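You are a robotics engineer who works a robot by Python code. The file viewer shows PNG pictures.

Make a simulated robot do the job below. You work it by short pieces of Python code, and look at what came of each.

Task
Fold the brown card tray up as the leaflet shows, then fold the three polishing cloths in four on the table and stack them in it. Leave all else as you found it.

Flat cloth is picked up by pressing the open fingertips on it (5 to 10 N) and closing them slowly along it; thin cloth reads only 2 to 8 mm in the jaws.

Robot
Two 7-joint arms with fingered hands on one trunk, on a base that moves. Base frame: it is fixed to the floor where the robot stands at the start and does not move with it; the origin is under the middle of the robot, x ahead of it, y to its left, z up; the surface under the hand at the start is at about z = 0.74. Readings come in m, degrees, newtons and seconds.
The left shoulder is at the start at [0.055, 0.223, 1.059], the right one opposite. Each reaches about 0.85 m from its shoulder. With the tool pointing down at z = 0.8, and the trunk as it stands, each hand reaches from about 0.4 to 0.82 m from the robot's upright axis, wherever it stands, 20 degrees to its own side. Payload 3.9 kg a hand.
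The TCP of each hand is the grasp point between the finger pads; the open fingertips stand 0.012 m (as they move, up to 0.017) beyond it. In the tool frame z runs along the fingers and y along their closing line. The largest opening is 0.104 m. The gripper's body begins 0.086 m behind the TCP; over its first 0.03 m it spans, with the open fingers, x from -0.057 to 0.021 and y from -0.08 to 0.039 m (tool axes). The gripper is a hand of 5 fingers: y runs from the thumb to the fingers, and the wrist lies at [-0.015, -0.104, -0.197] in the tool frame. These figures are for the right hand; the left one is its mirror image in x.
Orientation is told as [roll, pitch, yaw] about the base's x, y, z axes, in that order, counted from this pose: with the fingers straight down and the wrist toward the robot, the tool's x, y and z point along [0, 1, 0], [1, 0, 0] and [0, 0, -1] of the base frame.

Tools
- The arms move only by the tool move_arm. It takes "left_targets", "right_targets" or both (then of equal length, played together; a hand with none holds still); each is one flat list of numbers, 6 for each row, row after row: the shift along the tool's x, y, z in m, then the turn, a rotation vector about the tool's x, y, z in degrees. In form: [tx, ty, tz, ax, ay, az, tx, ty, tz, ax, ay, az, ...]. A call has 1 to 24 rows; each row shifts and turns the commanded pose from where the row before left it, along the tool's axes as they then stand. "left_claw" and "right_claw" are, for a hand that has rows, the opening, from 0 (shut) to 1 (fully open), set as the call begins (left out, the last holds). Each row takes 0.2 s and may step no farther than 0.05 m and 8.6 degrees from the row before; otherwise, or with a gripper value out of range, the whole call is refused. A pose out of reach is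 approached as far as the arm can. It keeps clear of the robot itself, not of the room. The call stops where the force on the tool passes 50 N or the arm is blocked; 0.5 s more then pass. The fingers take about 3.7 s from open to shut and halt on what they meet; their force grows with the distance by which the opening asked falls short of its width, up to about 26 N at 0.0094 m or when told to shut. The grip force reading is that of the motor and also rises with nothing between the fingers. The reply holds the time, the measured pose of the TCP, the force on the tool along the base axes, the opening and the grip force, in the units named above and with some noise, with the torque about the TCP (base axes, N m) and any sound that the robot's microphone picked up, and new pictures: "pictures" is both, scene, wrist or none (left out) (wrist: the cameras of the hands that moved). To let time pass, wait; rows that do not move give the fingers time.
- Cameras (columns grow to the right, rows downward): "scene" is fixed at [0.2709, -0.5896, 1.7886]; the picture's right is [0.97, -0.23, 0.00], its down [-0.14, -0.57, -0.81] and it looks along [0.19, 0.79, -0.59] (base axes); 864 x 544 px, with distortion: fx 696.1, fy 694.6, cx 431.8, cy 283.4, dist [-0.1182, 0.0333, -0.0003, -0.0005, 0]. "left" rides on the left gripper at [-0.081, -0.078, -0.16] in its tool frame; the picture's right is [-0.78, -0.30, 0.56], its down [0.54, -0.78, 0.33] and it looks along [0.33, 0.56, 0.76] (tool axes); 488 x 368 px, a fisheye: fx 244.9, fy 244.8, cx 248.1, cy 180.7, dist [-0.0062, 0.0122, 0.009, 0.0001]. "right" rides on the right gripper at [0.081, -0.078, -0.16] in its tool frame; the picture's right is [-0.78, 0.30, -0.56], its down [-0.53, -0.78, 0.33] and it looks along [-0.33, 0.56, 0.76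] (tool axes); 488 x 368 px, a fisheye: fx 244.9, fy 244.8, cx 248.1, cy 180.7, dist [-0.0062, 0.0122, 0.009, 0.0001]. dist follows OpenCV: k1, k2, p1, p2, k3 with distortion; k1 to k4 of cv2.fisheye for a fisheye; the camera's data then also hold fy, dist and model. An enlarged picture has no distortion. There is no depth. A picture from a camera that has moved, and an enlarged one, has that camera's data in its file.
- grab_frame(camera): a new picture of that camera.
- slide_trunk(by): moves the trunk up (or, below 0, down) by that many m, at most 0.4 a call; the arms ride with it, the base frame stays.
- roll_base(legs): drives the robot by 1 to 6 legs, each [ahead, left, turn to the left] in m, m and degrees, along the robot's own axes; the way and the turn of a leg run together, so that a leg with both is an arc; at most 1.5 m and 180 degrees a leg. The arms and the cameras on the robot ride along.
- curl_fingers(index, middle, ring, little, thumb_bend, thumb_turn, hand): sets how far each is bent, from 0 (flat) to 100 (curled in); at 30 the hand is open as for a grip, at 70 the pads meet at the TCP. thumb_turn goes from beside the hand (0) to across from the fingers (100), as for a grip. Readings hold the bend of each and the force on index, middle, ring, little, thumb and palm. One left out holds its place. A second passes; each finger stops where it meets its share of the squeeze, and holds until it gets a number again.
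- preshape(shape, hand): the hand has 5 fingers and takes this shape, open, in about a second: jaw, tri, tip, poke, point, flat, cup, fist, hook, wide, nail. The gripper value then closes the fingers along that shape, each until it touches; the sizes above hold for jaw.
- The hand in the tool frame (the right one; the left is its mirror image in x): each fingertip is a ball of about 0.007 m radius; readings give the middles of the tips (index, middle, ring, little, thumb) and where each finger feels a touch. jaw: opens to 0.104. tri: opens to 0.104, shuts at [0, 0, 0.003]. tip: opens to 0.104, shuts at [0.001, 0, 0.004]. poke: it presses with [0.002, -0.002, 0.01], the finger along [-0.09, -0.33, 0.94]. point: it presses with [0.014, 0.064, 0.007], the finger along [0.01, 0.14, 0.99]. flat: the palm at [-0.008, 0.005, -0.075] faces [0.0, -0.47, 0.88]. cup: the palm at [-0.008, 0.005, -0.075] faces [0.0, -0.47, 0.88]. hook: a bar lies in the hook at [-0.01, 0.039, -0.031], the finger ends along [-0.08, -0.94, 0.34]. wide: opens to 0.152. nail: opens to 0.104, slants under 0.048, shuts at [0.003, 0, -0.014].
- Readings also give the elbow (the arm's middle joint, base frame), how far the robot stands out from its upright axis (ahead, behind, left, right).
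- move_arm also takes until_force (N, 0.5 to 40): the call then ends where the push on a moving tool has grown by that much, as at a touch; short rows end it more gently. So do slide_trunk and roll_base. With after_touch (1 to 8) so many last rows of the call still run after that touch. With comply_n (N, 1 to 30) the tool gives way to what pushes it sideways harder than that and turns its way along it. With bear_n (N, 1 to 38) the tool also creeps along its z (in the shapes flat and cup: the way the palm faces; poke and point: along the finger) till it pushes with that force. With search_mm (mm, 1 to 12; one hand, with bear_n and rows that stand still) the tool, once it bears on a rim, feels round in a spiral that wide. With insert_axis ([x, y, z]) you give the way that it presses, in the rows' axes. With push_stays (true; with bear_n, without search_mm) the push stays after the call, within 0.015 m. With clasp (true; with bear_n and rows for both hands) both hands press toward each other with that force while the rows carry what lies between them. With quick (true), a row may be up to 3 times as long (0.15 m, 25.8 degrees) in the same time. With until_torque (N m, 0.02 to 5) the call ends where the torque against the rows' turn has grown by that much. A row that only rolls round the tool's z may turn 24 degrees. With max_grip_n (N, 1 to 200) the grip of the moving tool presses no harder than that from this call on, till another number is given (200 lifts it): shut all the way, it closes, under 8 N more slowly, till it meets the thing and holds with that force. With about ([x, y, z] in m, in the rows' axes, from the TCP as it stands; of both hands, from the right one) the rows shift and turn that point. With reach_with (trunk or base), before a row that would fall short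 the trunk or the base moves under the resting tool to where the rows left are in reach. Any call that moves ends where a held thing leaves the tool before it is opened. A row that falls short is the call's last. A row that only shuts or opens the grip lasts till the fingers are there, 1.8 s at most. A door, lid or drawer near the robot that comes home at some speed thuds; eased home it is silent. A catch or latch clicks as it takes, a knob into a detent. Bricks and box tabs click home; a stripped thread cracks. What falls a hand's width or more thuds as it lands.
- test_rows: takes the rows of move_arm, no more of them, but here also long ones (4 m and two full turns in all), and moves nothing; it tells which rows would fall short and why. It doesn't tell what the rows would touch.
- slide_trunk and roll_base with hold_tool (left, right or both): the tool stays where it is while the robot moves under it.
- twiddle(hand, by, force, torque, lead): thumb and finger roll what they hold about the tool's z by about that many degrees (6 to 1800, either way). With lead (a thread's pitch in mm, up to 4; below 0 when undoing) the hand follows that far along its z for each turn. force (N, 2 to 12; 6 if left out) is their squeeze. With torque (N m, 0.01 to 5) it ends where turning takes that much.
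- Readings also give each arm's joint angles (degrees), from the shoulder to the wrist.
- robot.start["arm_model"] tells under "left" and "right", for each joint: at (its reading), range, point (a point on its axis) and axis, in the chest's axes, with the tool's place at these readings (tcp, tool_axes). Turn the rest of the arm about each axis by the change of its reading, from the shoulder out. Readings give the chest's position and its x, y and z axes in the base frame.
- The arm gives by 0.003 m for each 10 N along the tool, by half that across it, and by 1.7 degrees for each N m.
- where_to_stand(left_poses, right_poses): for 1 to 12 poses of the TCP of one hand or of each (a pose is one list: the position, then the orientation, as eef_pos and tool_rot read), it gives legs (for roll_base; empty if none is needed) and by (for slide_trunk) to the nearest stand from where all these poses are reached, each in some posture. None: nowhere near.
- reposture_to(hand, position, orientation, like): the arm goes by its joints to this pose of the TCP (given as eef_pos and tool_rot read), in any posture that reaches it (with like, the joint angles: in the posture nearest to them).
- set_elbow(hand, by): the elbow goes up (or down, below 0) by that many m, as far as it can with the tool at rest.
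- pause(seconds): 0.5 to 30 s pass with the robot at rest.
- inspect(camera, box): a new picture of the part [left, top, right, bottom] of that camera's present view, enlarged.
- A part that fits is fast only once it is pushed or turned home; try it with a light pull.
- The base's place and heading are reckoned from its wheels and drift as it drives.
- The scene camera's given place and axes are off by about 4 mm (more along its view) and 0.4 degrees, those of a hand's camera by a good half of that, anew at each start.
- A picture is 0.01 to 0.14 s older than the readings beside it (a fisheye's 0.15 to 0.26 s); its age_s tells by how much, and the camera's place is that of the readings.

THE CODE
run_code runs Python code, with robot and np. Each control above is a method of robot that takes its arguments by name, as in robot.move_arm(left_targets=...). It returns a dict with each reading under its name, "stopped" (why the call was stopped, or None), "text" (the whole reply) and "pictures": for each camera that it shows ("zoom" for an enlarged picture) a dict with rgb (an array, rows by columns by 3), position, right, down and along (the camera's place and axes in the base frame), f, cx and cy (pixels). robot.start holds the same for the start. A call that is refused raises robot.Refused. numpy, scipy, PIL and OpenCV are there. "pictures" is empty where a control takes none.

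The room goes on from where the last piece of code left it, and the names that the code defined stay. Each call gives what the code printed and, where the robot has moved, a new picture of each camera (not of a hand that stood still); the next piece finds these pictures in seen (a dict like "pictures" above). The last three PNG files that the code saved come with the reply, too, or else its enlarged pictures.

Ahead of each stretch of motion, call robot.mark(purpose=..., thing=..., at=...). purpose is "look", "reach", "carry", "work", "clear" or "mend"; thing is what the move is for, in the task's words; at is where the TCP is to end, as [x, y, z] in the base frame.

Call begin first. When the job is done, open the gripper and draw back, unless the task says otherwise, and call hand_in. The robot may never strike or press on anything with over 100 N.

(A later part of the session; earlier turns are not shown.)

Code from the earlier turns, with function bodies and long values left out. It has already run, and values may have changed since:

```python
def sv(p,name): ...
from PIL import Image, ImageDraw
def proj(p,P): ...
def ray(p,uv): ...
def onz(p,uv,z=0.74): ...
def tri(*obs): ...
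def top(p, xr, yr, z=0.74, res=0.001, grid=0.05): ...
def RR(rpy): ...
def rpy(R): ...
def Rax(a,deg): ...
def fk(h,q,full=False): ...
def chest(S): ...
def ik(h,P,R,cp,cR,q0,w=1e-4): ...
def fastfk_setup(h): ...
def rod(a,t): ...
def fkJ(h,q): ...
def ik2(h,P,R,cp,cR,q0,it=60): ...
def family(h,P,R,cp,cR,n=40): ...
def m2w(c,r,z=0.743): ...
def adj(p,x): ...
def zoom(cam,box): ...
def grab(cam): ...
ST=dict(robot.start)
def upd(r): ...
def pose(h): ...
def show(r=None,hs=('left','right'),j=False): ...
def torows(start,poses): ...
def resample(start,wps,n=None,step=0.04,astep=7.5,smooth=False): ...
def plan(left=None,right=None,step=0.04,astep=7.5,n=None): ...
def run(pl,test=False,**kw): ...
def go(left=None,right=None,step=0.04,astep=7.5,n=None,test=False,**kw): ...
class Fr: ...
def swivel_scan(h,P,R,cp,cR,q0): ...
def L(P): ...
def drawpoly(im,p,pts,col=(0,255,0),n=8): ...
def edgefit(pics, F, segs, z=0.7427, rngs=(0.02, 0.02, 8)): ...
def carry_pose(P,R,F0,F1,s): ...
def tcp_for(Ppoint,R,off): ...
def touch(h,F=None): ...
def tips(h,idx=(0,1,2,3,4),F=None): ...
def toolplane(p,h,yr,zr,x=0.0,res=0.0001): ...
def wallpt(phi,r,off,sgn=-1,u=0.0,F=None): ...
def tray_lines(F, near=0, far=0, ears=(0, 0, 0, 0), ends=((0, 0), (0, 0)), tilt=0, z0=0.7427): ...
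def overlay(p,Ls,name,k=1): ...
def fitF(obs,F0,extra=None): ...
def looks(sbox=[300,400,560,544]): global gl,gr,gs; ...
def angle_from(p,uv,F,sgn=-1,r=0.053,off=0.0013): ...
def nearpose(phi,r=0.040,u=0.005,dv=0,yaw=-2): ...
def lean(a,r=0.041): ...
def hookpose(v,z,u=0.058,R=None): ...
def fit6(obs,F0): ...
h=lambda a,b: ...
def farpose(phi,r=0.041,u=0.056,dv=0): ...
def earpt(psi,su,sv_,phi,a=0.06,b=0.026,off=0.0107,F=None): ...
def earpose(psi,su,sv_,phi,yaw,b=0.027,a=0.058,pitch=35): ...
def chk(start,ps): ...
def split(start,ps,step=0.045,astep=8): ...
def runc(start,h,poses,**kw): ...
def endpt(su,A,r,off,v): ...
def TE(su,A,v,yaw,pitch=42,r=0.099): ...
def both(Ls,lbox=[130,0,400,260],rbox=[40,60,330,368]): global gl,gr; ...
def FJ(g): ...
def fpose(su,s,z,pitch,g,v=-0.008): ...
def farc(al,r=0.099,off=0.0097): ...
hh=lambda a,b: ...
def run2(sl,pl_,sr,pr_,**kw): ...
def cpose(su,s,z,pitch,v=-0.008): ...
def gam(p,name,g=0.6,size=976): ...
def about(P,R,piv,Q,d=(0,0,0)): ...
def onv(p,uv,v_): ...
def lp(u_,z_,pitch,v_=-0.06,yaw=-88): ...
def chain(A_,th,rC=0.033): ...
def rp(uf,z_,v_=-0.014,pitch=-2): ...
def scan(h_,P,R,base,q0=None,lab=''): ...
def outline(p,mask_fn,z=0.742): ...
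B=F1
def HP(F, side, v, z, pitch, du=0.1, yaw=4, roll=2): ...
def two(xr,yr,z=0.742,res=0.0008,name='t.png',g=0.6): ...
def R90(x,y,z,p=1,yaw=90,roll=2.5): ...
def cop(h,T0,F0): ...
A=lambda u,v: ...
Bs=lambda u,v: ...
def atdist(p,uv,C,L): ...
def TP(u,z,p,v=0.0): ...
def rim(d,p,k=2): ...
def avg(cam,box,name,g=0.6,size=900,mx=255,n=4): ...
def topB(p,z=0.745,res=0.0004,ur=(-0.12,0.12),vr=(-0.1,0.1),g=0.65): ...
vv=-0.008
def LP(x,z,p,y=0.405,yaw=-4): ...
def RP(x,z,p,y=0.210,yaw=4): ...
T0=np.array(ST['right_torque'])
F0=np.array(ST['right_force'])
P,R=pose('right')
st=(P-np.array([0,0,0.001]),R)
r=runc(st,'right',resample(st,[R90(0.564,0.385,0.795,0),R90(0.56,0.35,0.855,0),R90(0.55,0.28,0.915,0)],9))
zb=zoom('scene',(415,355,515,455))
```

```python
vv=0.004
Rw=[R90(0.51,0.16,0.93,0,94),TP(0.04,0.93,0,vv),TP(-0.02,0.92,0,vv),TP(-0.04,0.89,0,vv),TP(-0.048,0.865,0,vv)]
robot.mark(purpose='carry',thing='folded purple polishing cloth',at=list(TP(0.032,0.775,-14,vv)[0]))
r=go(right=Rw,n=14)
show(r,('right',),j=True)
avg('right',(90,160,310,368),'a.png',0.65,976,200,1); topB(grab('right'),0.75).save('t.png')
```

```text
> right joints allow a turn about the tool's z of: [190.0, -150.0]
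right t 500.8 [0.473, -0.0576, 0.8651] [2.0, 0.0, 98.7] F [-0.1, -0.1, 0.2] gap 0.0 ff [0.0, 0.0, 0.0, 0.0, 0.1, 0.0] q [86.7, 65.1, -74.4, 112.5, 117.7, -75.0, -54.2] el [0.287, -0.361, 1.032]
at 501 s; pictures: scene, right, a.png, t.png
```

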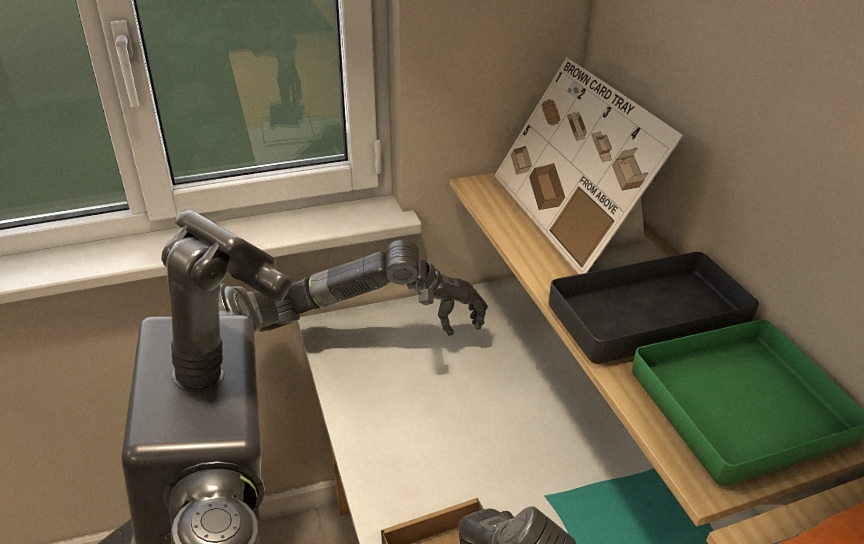

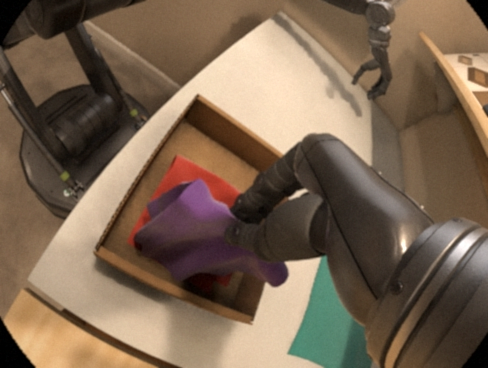

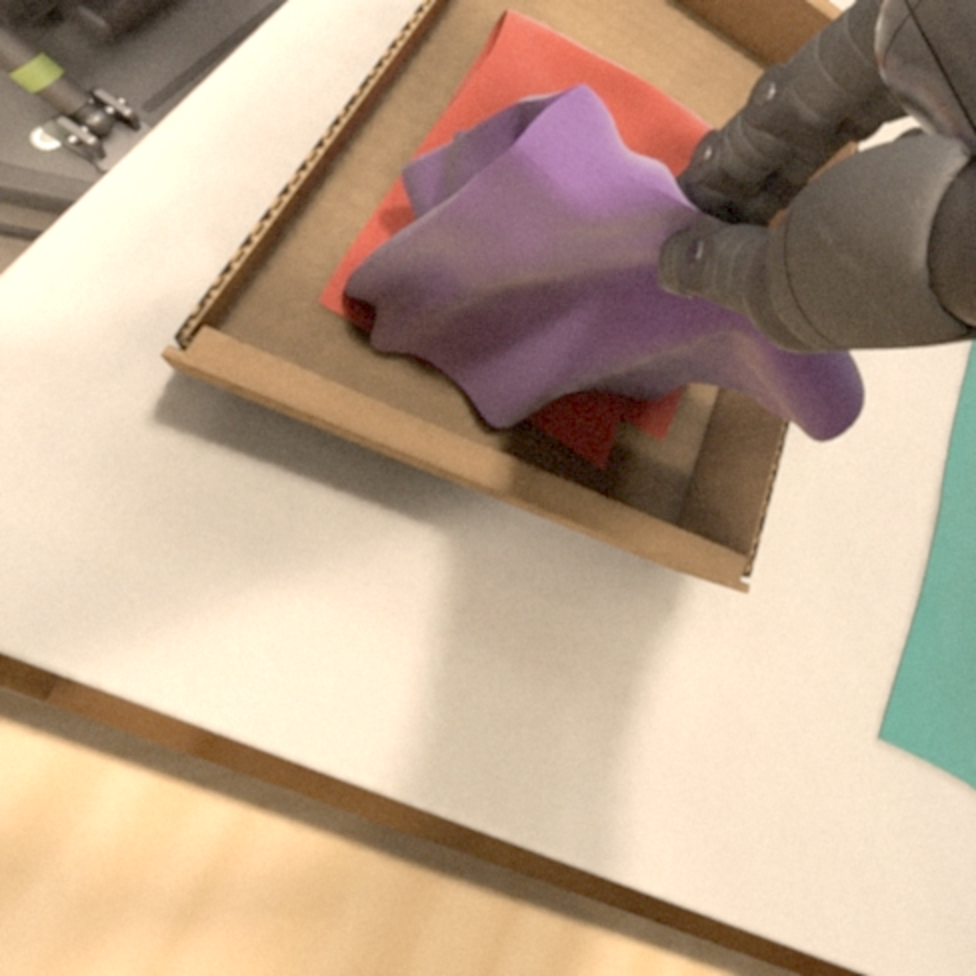

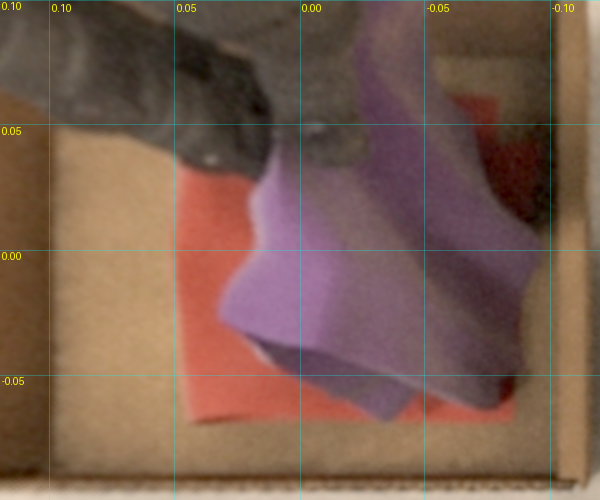

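```python
r=go(right=[TP(-0.042,0.843,-3,vv),TP(-0.018,0.829,-6,vv),TP(0.014,0.803,-10,vv),TP(0.036,0.777,-13,vv)],n=9)
show(r,('right',))
avg('right',(90,160,310,368),'a.png',0.65,976,200,1); topB(grab('right'),0.752).save('t.png')
```

```text
> right joints allow a turn about the tool's z of: [160.0, -170.0]
right t 503.4 [0.4598, 0.0273, 0.7764] [2.1, 13.1, 98.5] F [-0.2, 0.2, 0.6] gap 0.0 ff [0.0, 0.1, 0.0, 0.0, 0.0, 0.1]
at 503 s; pictures: scene, right, a.png, t.png
```

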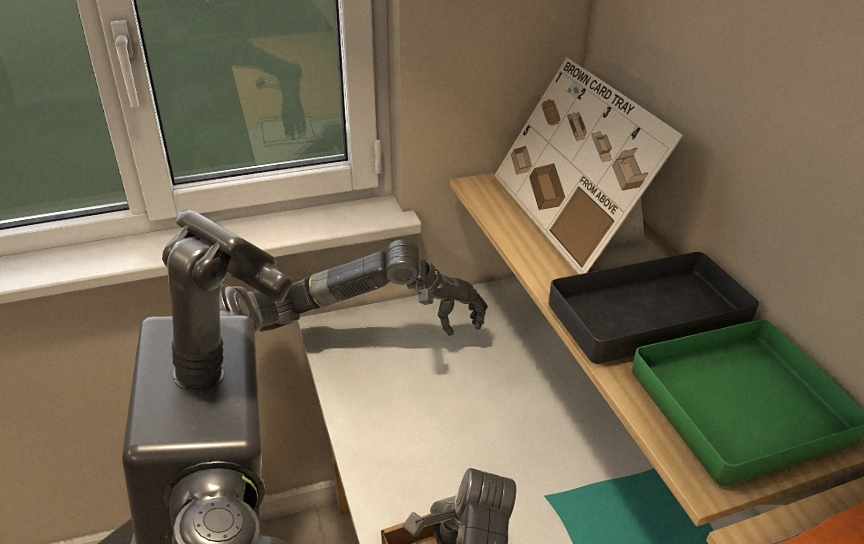

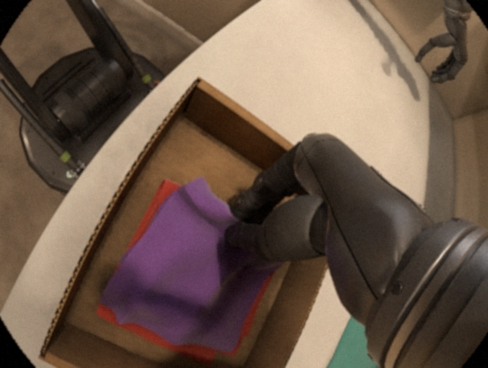

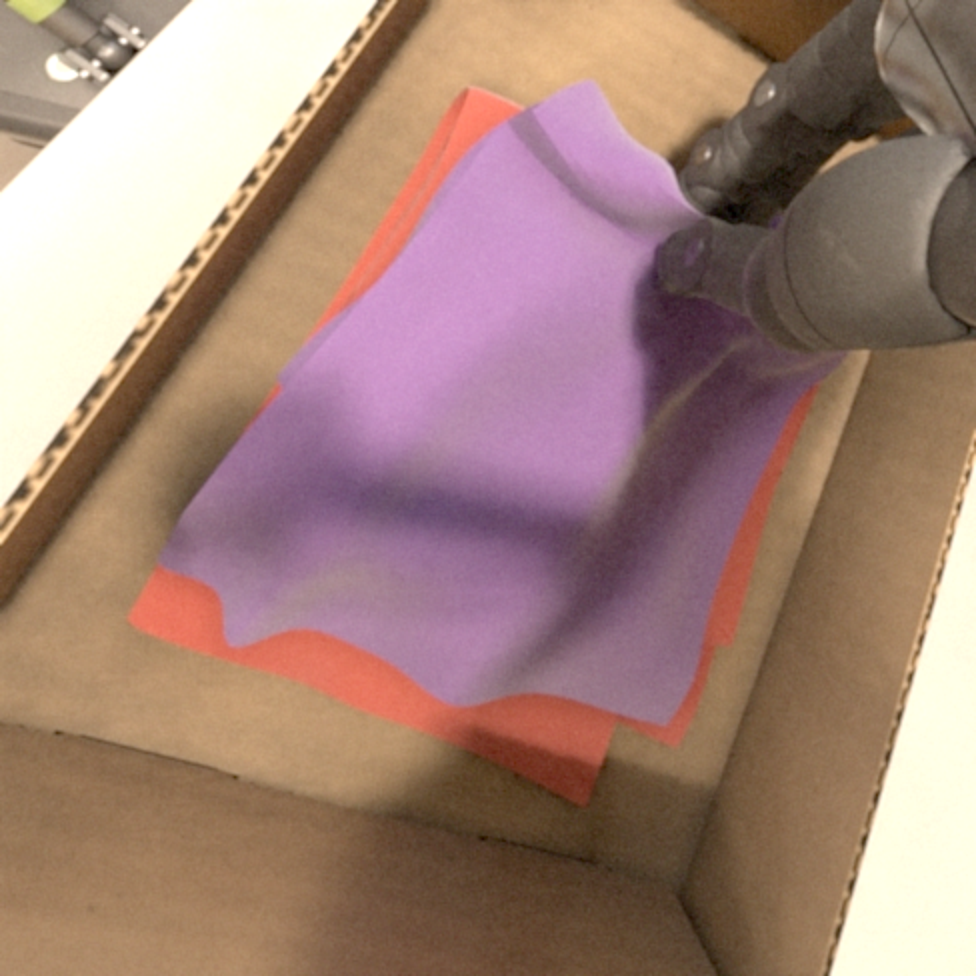

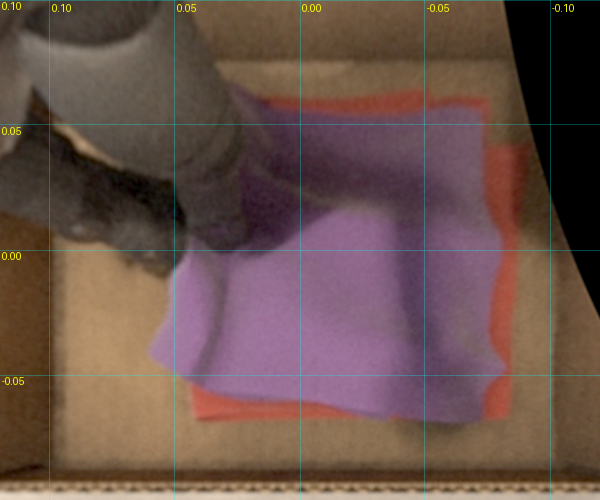

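```python
r=go(right=[TP(0.048,0.772,-8,vv)],n=2)
Wp=[TP(u,z,p,vv) for u,z,p in [(0.049,0.772,-5),(0.051,0.771,-2),(0.053,0.771,1),(0.055,0.771,4),(0.056,0.773,6),(0.055,0.787,6),(0.05,0.815,5),(0.045,0.845,4)]]
robot.mark(purpose='clear',thing='folded purple polishing cloth',at=list(Wp[-1][0]))
r=runc(TP(0.048,0.772,-8,vv),'right',Wp,right_claw=0.25)
show(r,('right',))
avg('right',(90,160,310,368),'a.png',0.65,976,200,1); topB(grab('right'),0.752).save('t.png')
```

```text
> right joints allow a turn about the tool's z of: [170.0, -160.0]
right t 506.3 [0.4593, 0.0343, 0.8456] [2.1, -4.0, 98.5] F [-0.3, 0.3, 0.3] gap 0.0273 ff [0.1, 0.0, 0.1, 0.1, 0.0, 0.1]
at 506 s; pictures: scene, right, a.png, t.png
```

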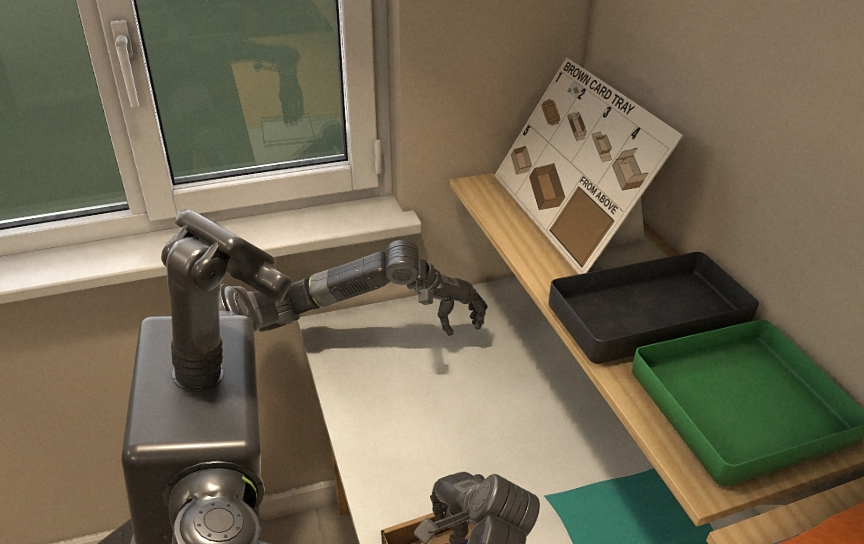

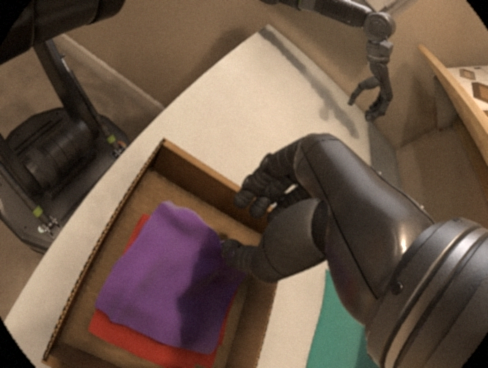

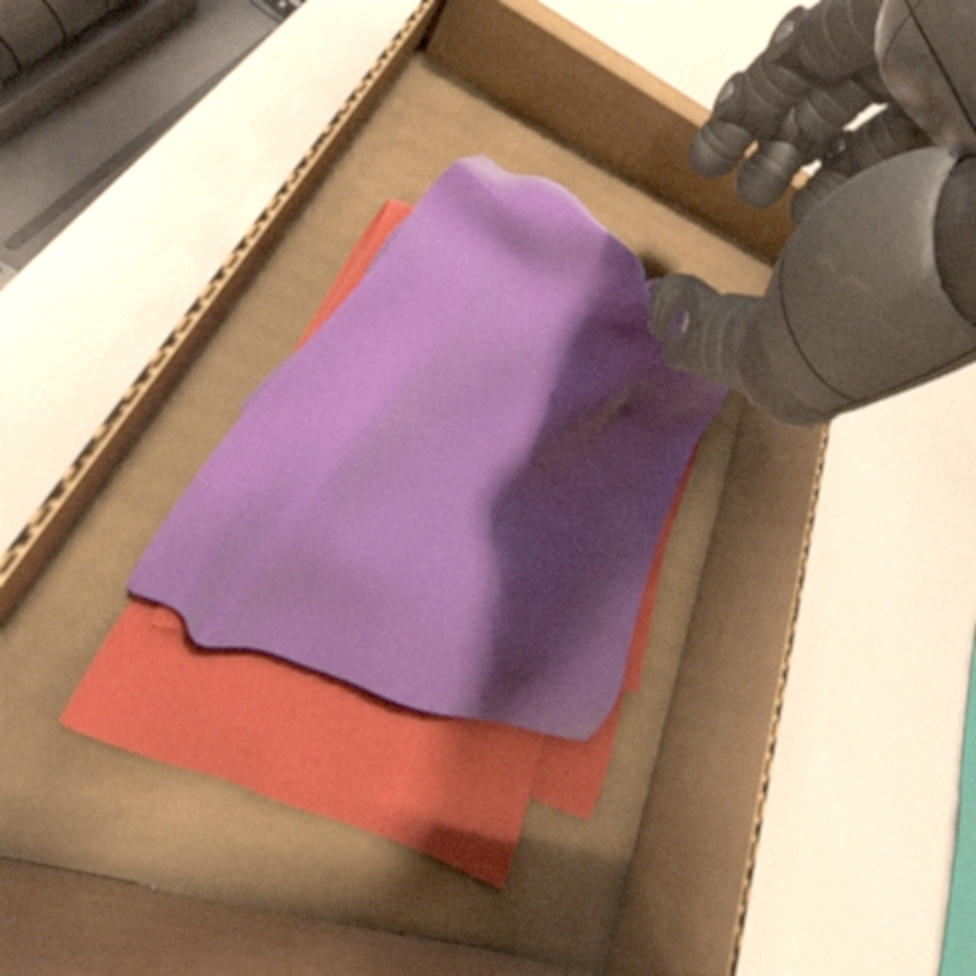

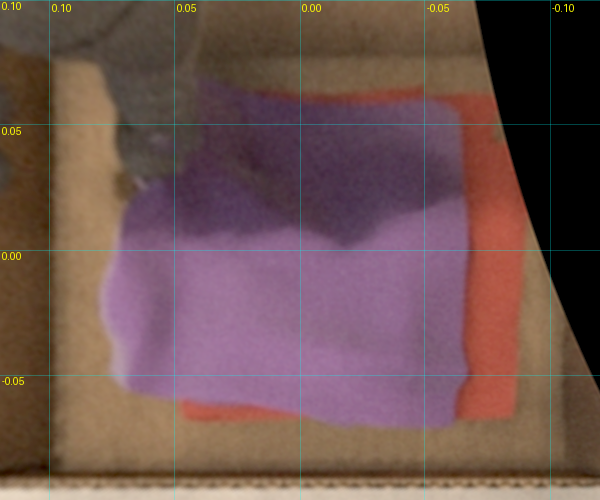

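```python
avg('right',(165,290,255,368),'a.png',0.55,900,150,8)
avg('right',(85,230,175,340),'b.png',0.55,900,170,8)
avg('scene',(380,490,500,544),'c.png',0.55,900,200,2)
```

```text
at 506 s; pictures: a.png, b.png, c.png
```

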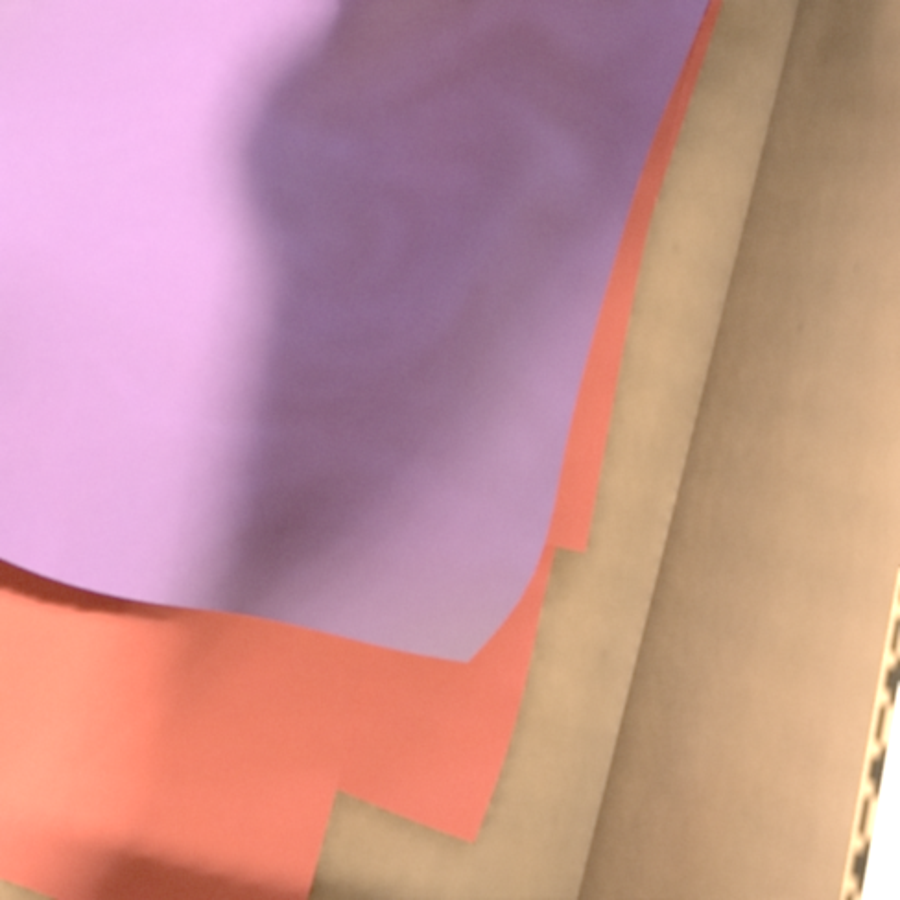

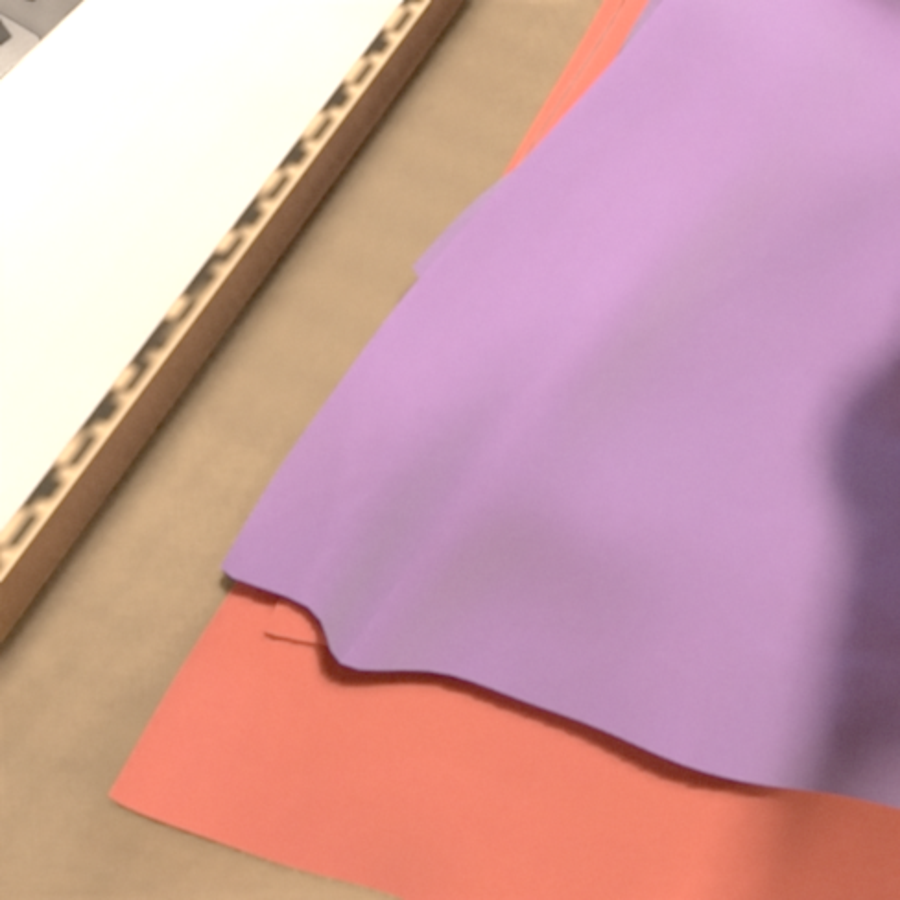

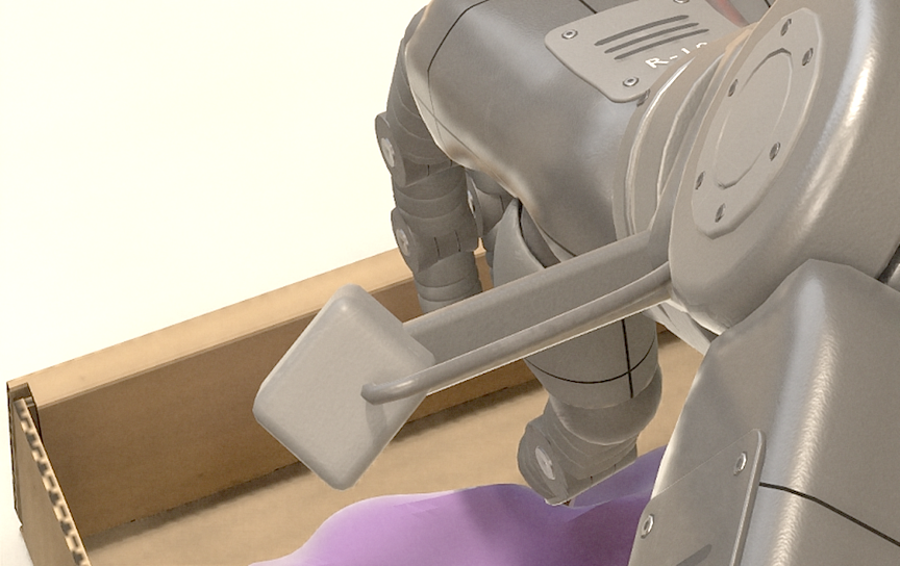

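```python
zb=zoom('right',(85,230,175,340)); k=488/900
for uv,z in (((413,270),0.75),((224,570),0.752),((110,797),0.745),((265,633),0.748)): print(uv,B.l(onz(zb,(uv[0]*k,uv[1]*k),z)).round(4))
za=zoom('right',(165,290,255,368))
for uv,z in (((468,660),0.75),((585,550),0.748),((475,840),0.745)): print(uv,B.l(onz(za,(uv[0]*k,uv[1]*k),z)).round(4))
zc=zoom('right',(90,160,310,368))
for uv,z in (((470,158),0.76),((560,185),0.765),((728,390),0.755),((390,202),0.755)): print(uv,B.l(onz(zc,hh(*uv),z)).round(4))
avg('right',(125,185,215,275),'a.png',0.6,900,190,8)
avg('right',(180,210,270,300),'b.png',0.5,900,130,8)
```

```text
(413, 270) [-0.0207 -0.0698  0.75  ]
(224, 570) [-0.0612 -0.0691  0.752 ]
(110, 797) [-0.0862 -0.0656  0.745 ]
(265, 633) [-0.0665 -0.06    0.748 ]
(468, 660) [-0.0638  0.0563  0.75  ]
(585, 550) [-0.0503  0.0693  0.748 ]
(475, 840) [-0.0798  0.0667  0.745 ]
(470, 158) [ 0.0687 -0.0522  0.76  ]
(560, 185) [ 0.0736 -0.0219  0.765 ]
(728, 390) [0.0398 0.0689 0.755 ]
(390, 202) [ 0.045  -0.0661  0.755 ]
at 506 s; pictures: a.png, b.png
```

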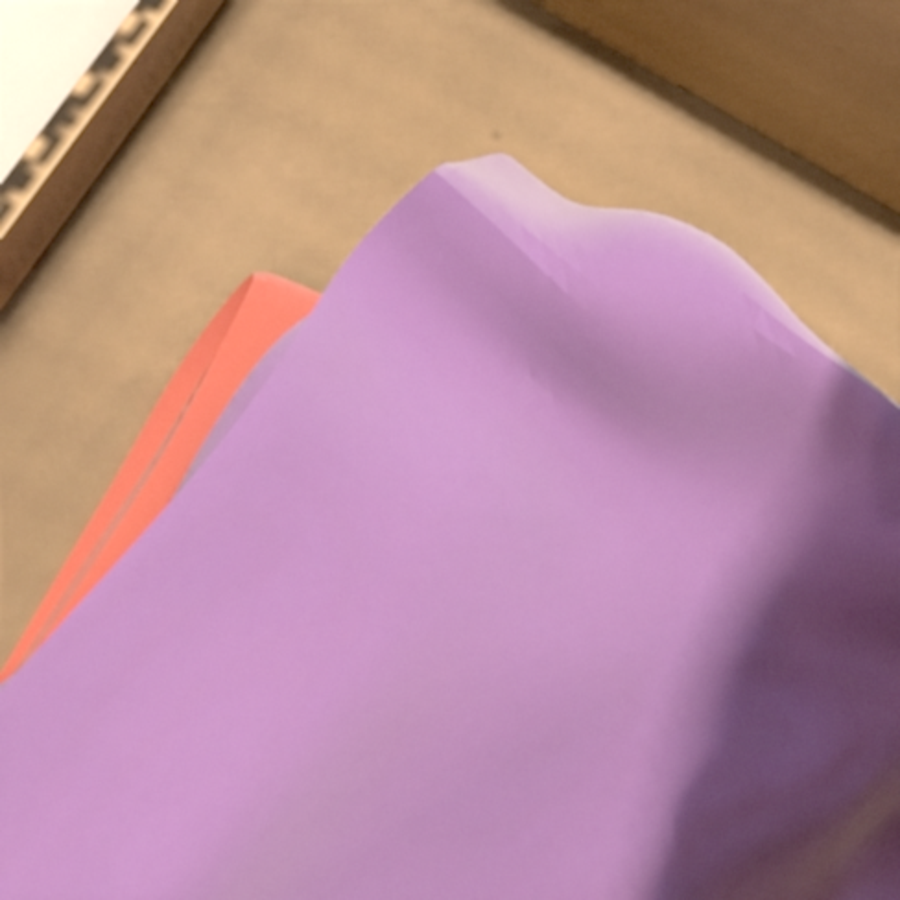

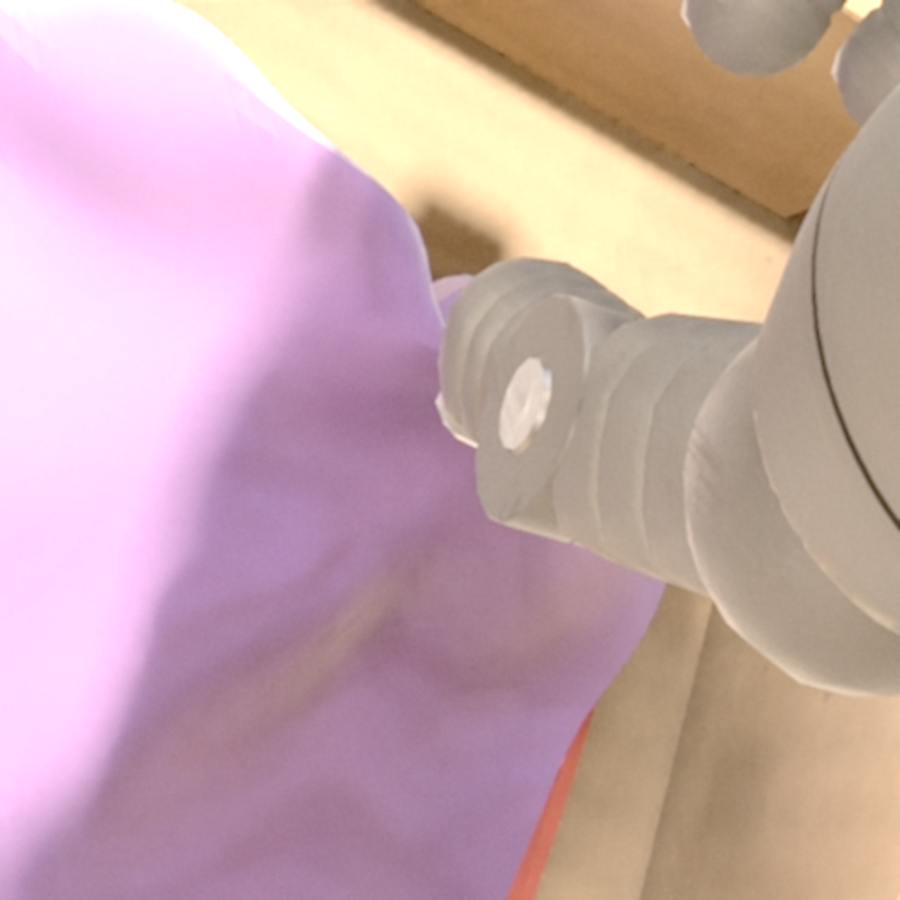

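```python
zs=zoom('scene',(400,510,500,544)); gam(zs,'a.png',0.55,864); print(zs['rgb'].shape)
zc=zoom('right',(125,185,215,275)); k=488/900
im=Image.open('a.png'); d=ImageDraw.Draw(im)
for i,uv in enumerate(((440,165),(500,153),(585,205),(660,212),(745,275),(835,360))):
    for z,c in ((0.75,'blue'),(0.76,'green'),(0.77,'yellow'),(0.78,'white')):
        q=proj(zs,onz(zc,(uv[0]*k,uv[1]*k),z)); d.ellipse([q[0]-2,q[1]-2,q[0]+2,q[1]+2],fill=c)
    print(i,B.l(onz(zc,(uv[0]*k,uv[1]*k),0.765)).round(3))
im.save('a.png')
```

```text
(544, 864, 3)
0 [ 0.064 -0.055  0.765]
1 [ 0.069 -0.05   0.765]
2 [ 0.069 -0.038  0.765]
3 [ 0.073 -0.029  0.765]
4 [ 0.071 -0.015  0.765]
5 [0.067 0.    0.765]
at 506 s; pictures: a.png
```

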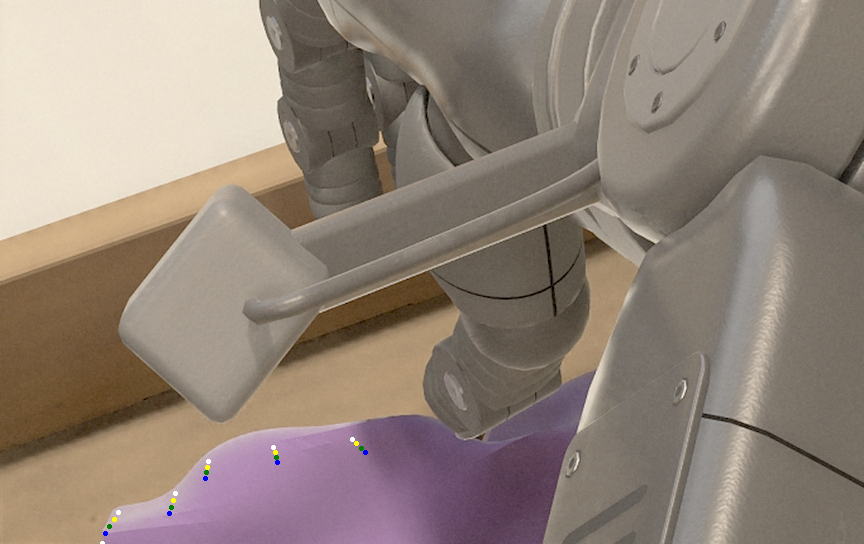

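```python
robot.mark(purpose='mend',thing='folded purple polishing cloth (halves 4 cm out of line)',at=list(TP(0.063,0.76,4,-0.003)[0]))
r=go(right=[TP(0.062,0.80,5,-0.003),TP(0.063,0.76,5,-0.003)],n=5,right_claw=0.2)
show(r,('right',)); print(ST['right_fingertips'])
avg('right',(140,140,330,330),'a.png',0.55,900,170,3)
```

```text
> right joints allow a turn about the tool's z of: [170.0, -160.0]
right t 507.8 [0.4493, 0.0526, 0.7617] [1.8, -5.1, 98.4] F [-0.2, -1.2, 6.8] gap 0.0207 ff [0.0, 2.5, 0.0, 0.0, 0.0, 0.1]
[[0.0067, 0.0176, 0.0038], [-0.0113, 0.0168, 0.004], [-0.0268, 0.0171, 0.0002], [-0.0422, 0.0196, -0.0119], [-0.0002, -0.0161, 0.0019]]
at 509 s; pictures: scene, right, a.png
```

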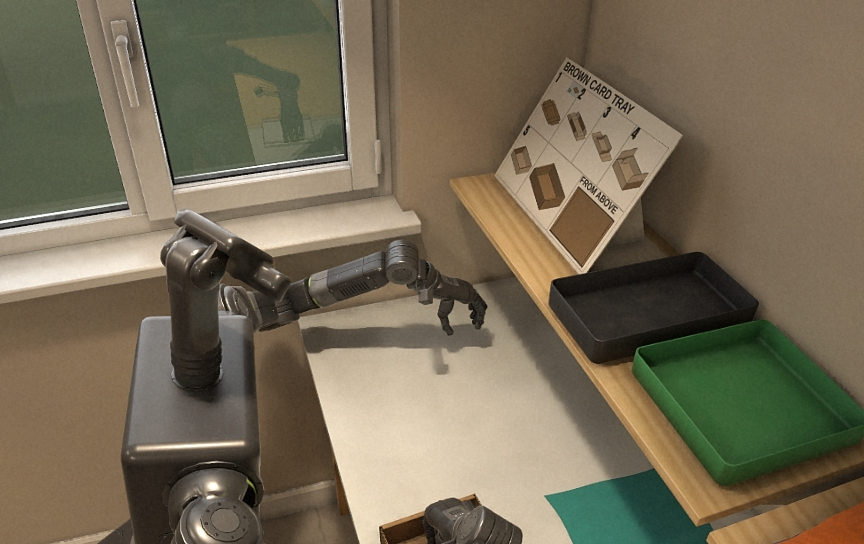

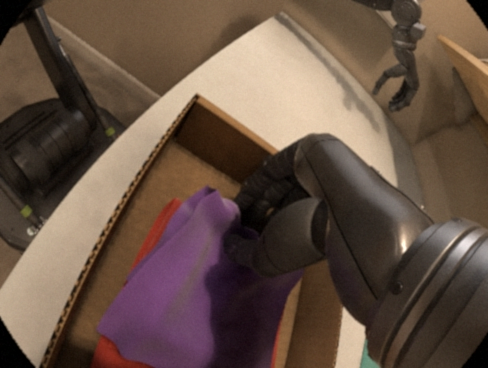

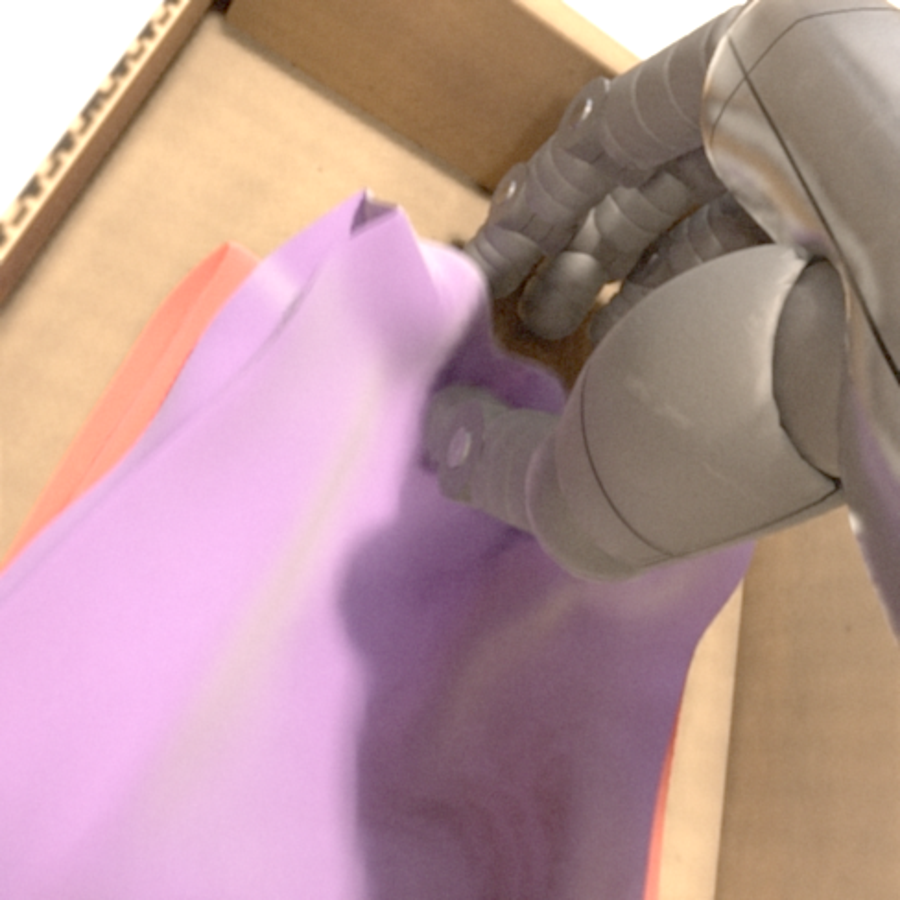

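```python
st=TP(0.063,0.76,5,-0.003); P1=TP(0.0615,0.7635,5,-0.003)
r=runc(st,'right',[P1]); show(r,('right',))
r=runc(P1,'right',[P1]*5,right_claw=0.0); show(r,('right',)); print(ST['right_fingertips'])
avg('right',(140,140,330,330),'a.png',0.55,800,170,2)
r=runc(P1,'right',resample(P1,[TP(0.055,0.80,5,-0.003)],4)); show(r,('right',)); print(ST['right_fingertips'])
avg('right',(90,160,310,368),'b.png',0.65,900,200,1)
```

```text
> right joints allow a turn about the tool's z of: [170.0, -160.0]
right t 509.9 [0.4496, 0.052, 0.7639] [1.9, -4.9, 98.5] F [-0.7, 1.2, 2.9] gap 0.0221 ff [0.1, 0.1, 0.0, 0.0, 0.0, 0.0]
  > right joints allow a turn about the tool's z of: [170.0, -160.0]
right t 512.7 [0.4497, 0.0511, 0.7635] [1.9, -4.9, 98.5] F [-0.3, 0.2, 0.9] gap 0.0 ff [0.1, 0.1, 0.0, 0.0, 0.0, 0.1]
[[0.0071, 0.0031, 0.0036], [-0.0072, 0.0029, 0.0052], [-0.0273, 0.0004, 0.0013], [-0.0423, 0.0014, -0.0122], [0.0006, -0.0058, 0.0036]]
  > right joints allow a turn about the tool's z of: [170.0, -160.0]
right t 514.0 [0.4502, 0.0448, 0.7998] [1.9, -4.9, 98.5] F [-0.3, -0.1, 0.3] gap 0.0 ff [0.1, 0.1, 0.0, 0.0, 0.1, 0.0]
[[0.0071, 0.0031, 0.0036], [-0.0072, 0.0029, 0.0052], [-0.0273, 0.0004, 0.0013], [-0.0423, 0.0014, -0.0122], [0.0006, -0.0058, 0.0036]]
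at 514 s; pictures: scene, right, a.png, b.png
```

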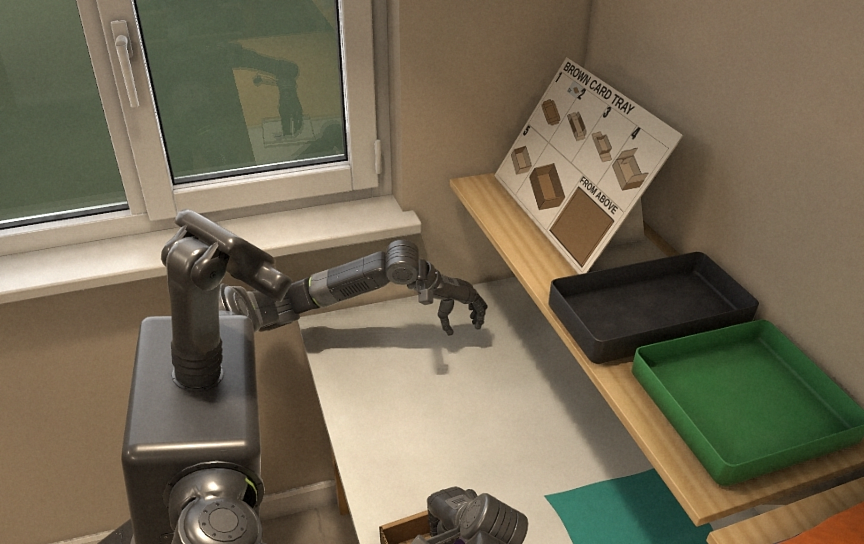

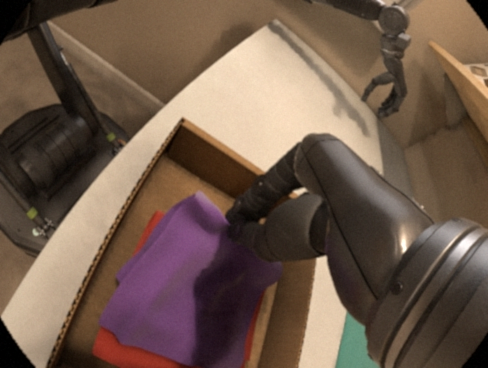

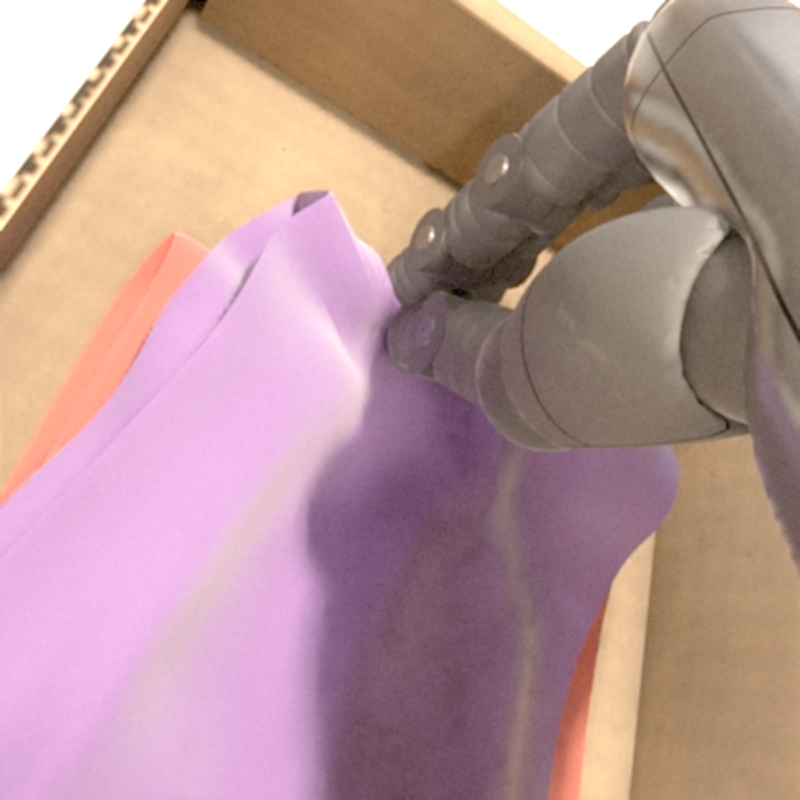

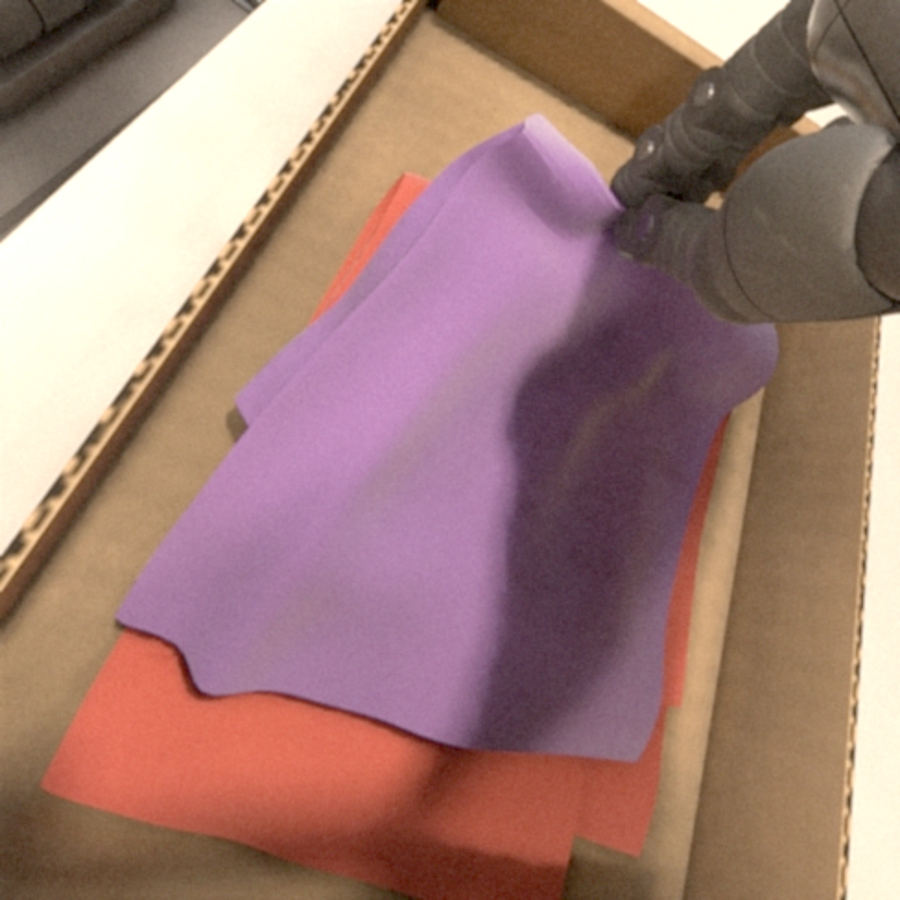

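```python
robot.mark(purpose='mend',thing='folded purple polishing cloth (halves 4 cm out of line)',at=list(TP(0.19,0.93,10,0)[0]))
r=go(right=[TP(0.03,0.85,5,-0.003),TP(0.02,0.90,5,0),TP(0.06,0.945,5,0)],n=6)
pm=grab('right')
r=go(right=[TP(0.13,0.952,8,0),TP(0.19,0.935,10,0)],n=5)
show(r,('right',),j=True)
im=Image.fromarray((255*(pm['rgb']/255)**0.7).astype(np.uint8)).resize((976,736)); d=ImageDraw.Draw(im); rim(d,pm); im.save('a.png')
avg('scene',(400,400,520,544),'b.png',0.55,900,200,1); avg('right',(90,130,320,360),'c.png',0.65,800,200,1)
```

```text
> right joints allow a turn about the tool's z of: [210.0, -170.0]
right t 518.2 [0.4338, 0.1789, 0.9354] [2.2, -10.4, 98.6] F [-0.5, 0.1, 0.1] gap 0.0 ff [0.0, 0.0, 0.0, 0.0, 0.0, 0.1] q [94.4, 34.9, -74.5, 117.4, 108.9, -58.2, -19.0] el [0.414, -0.245, 1.041]
at 519 s; pictures: scene, right, a.png, b.png, c.png
```

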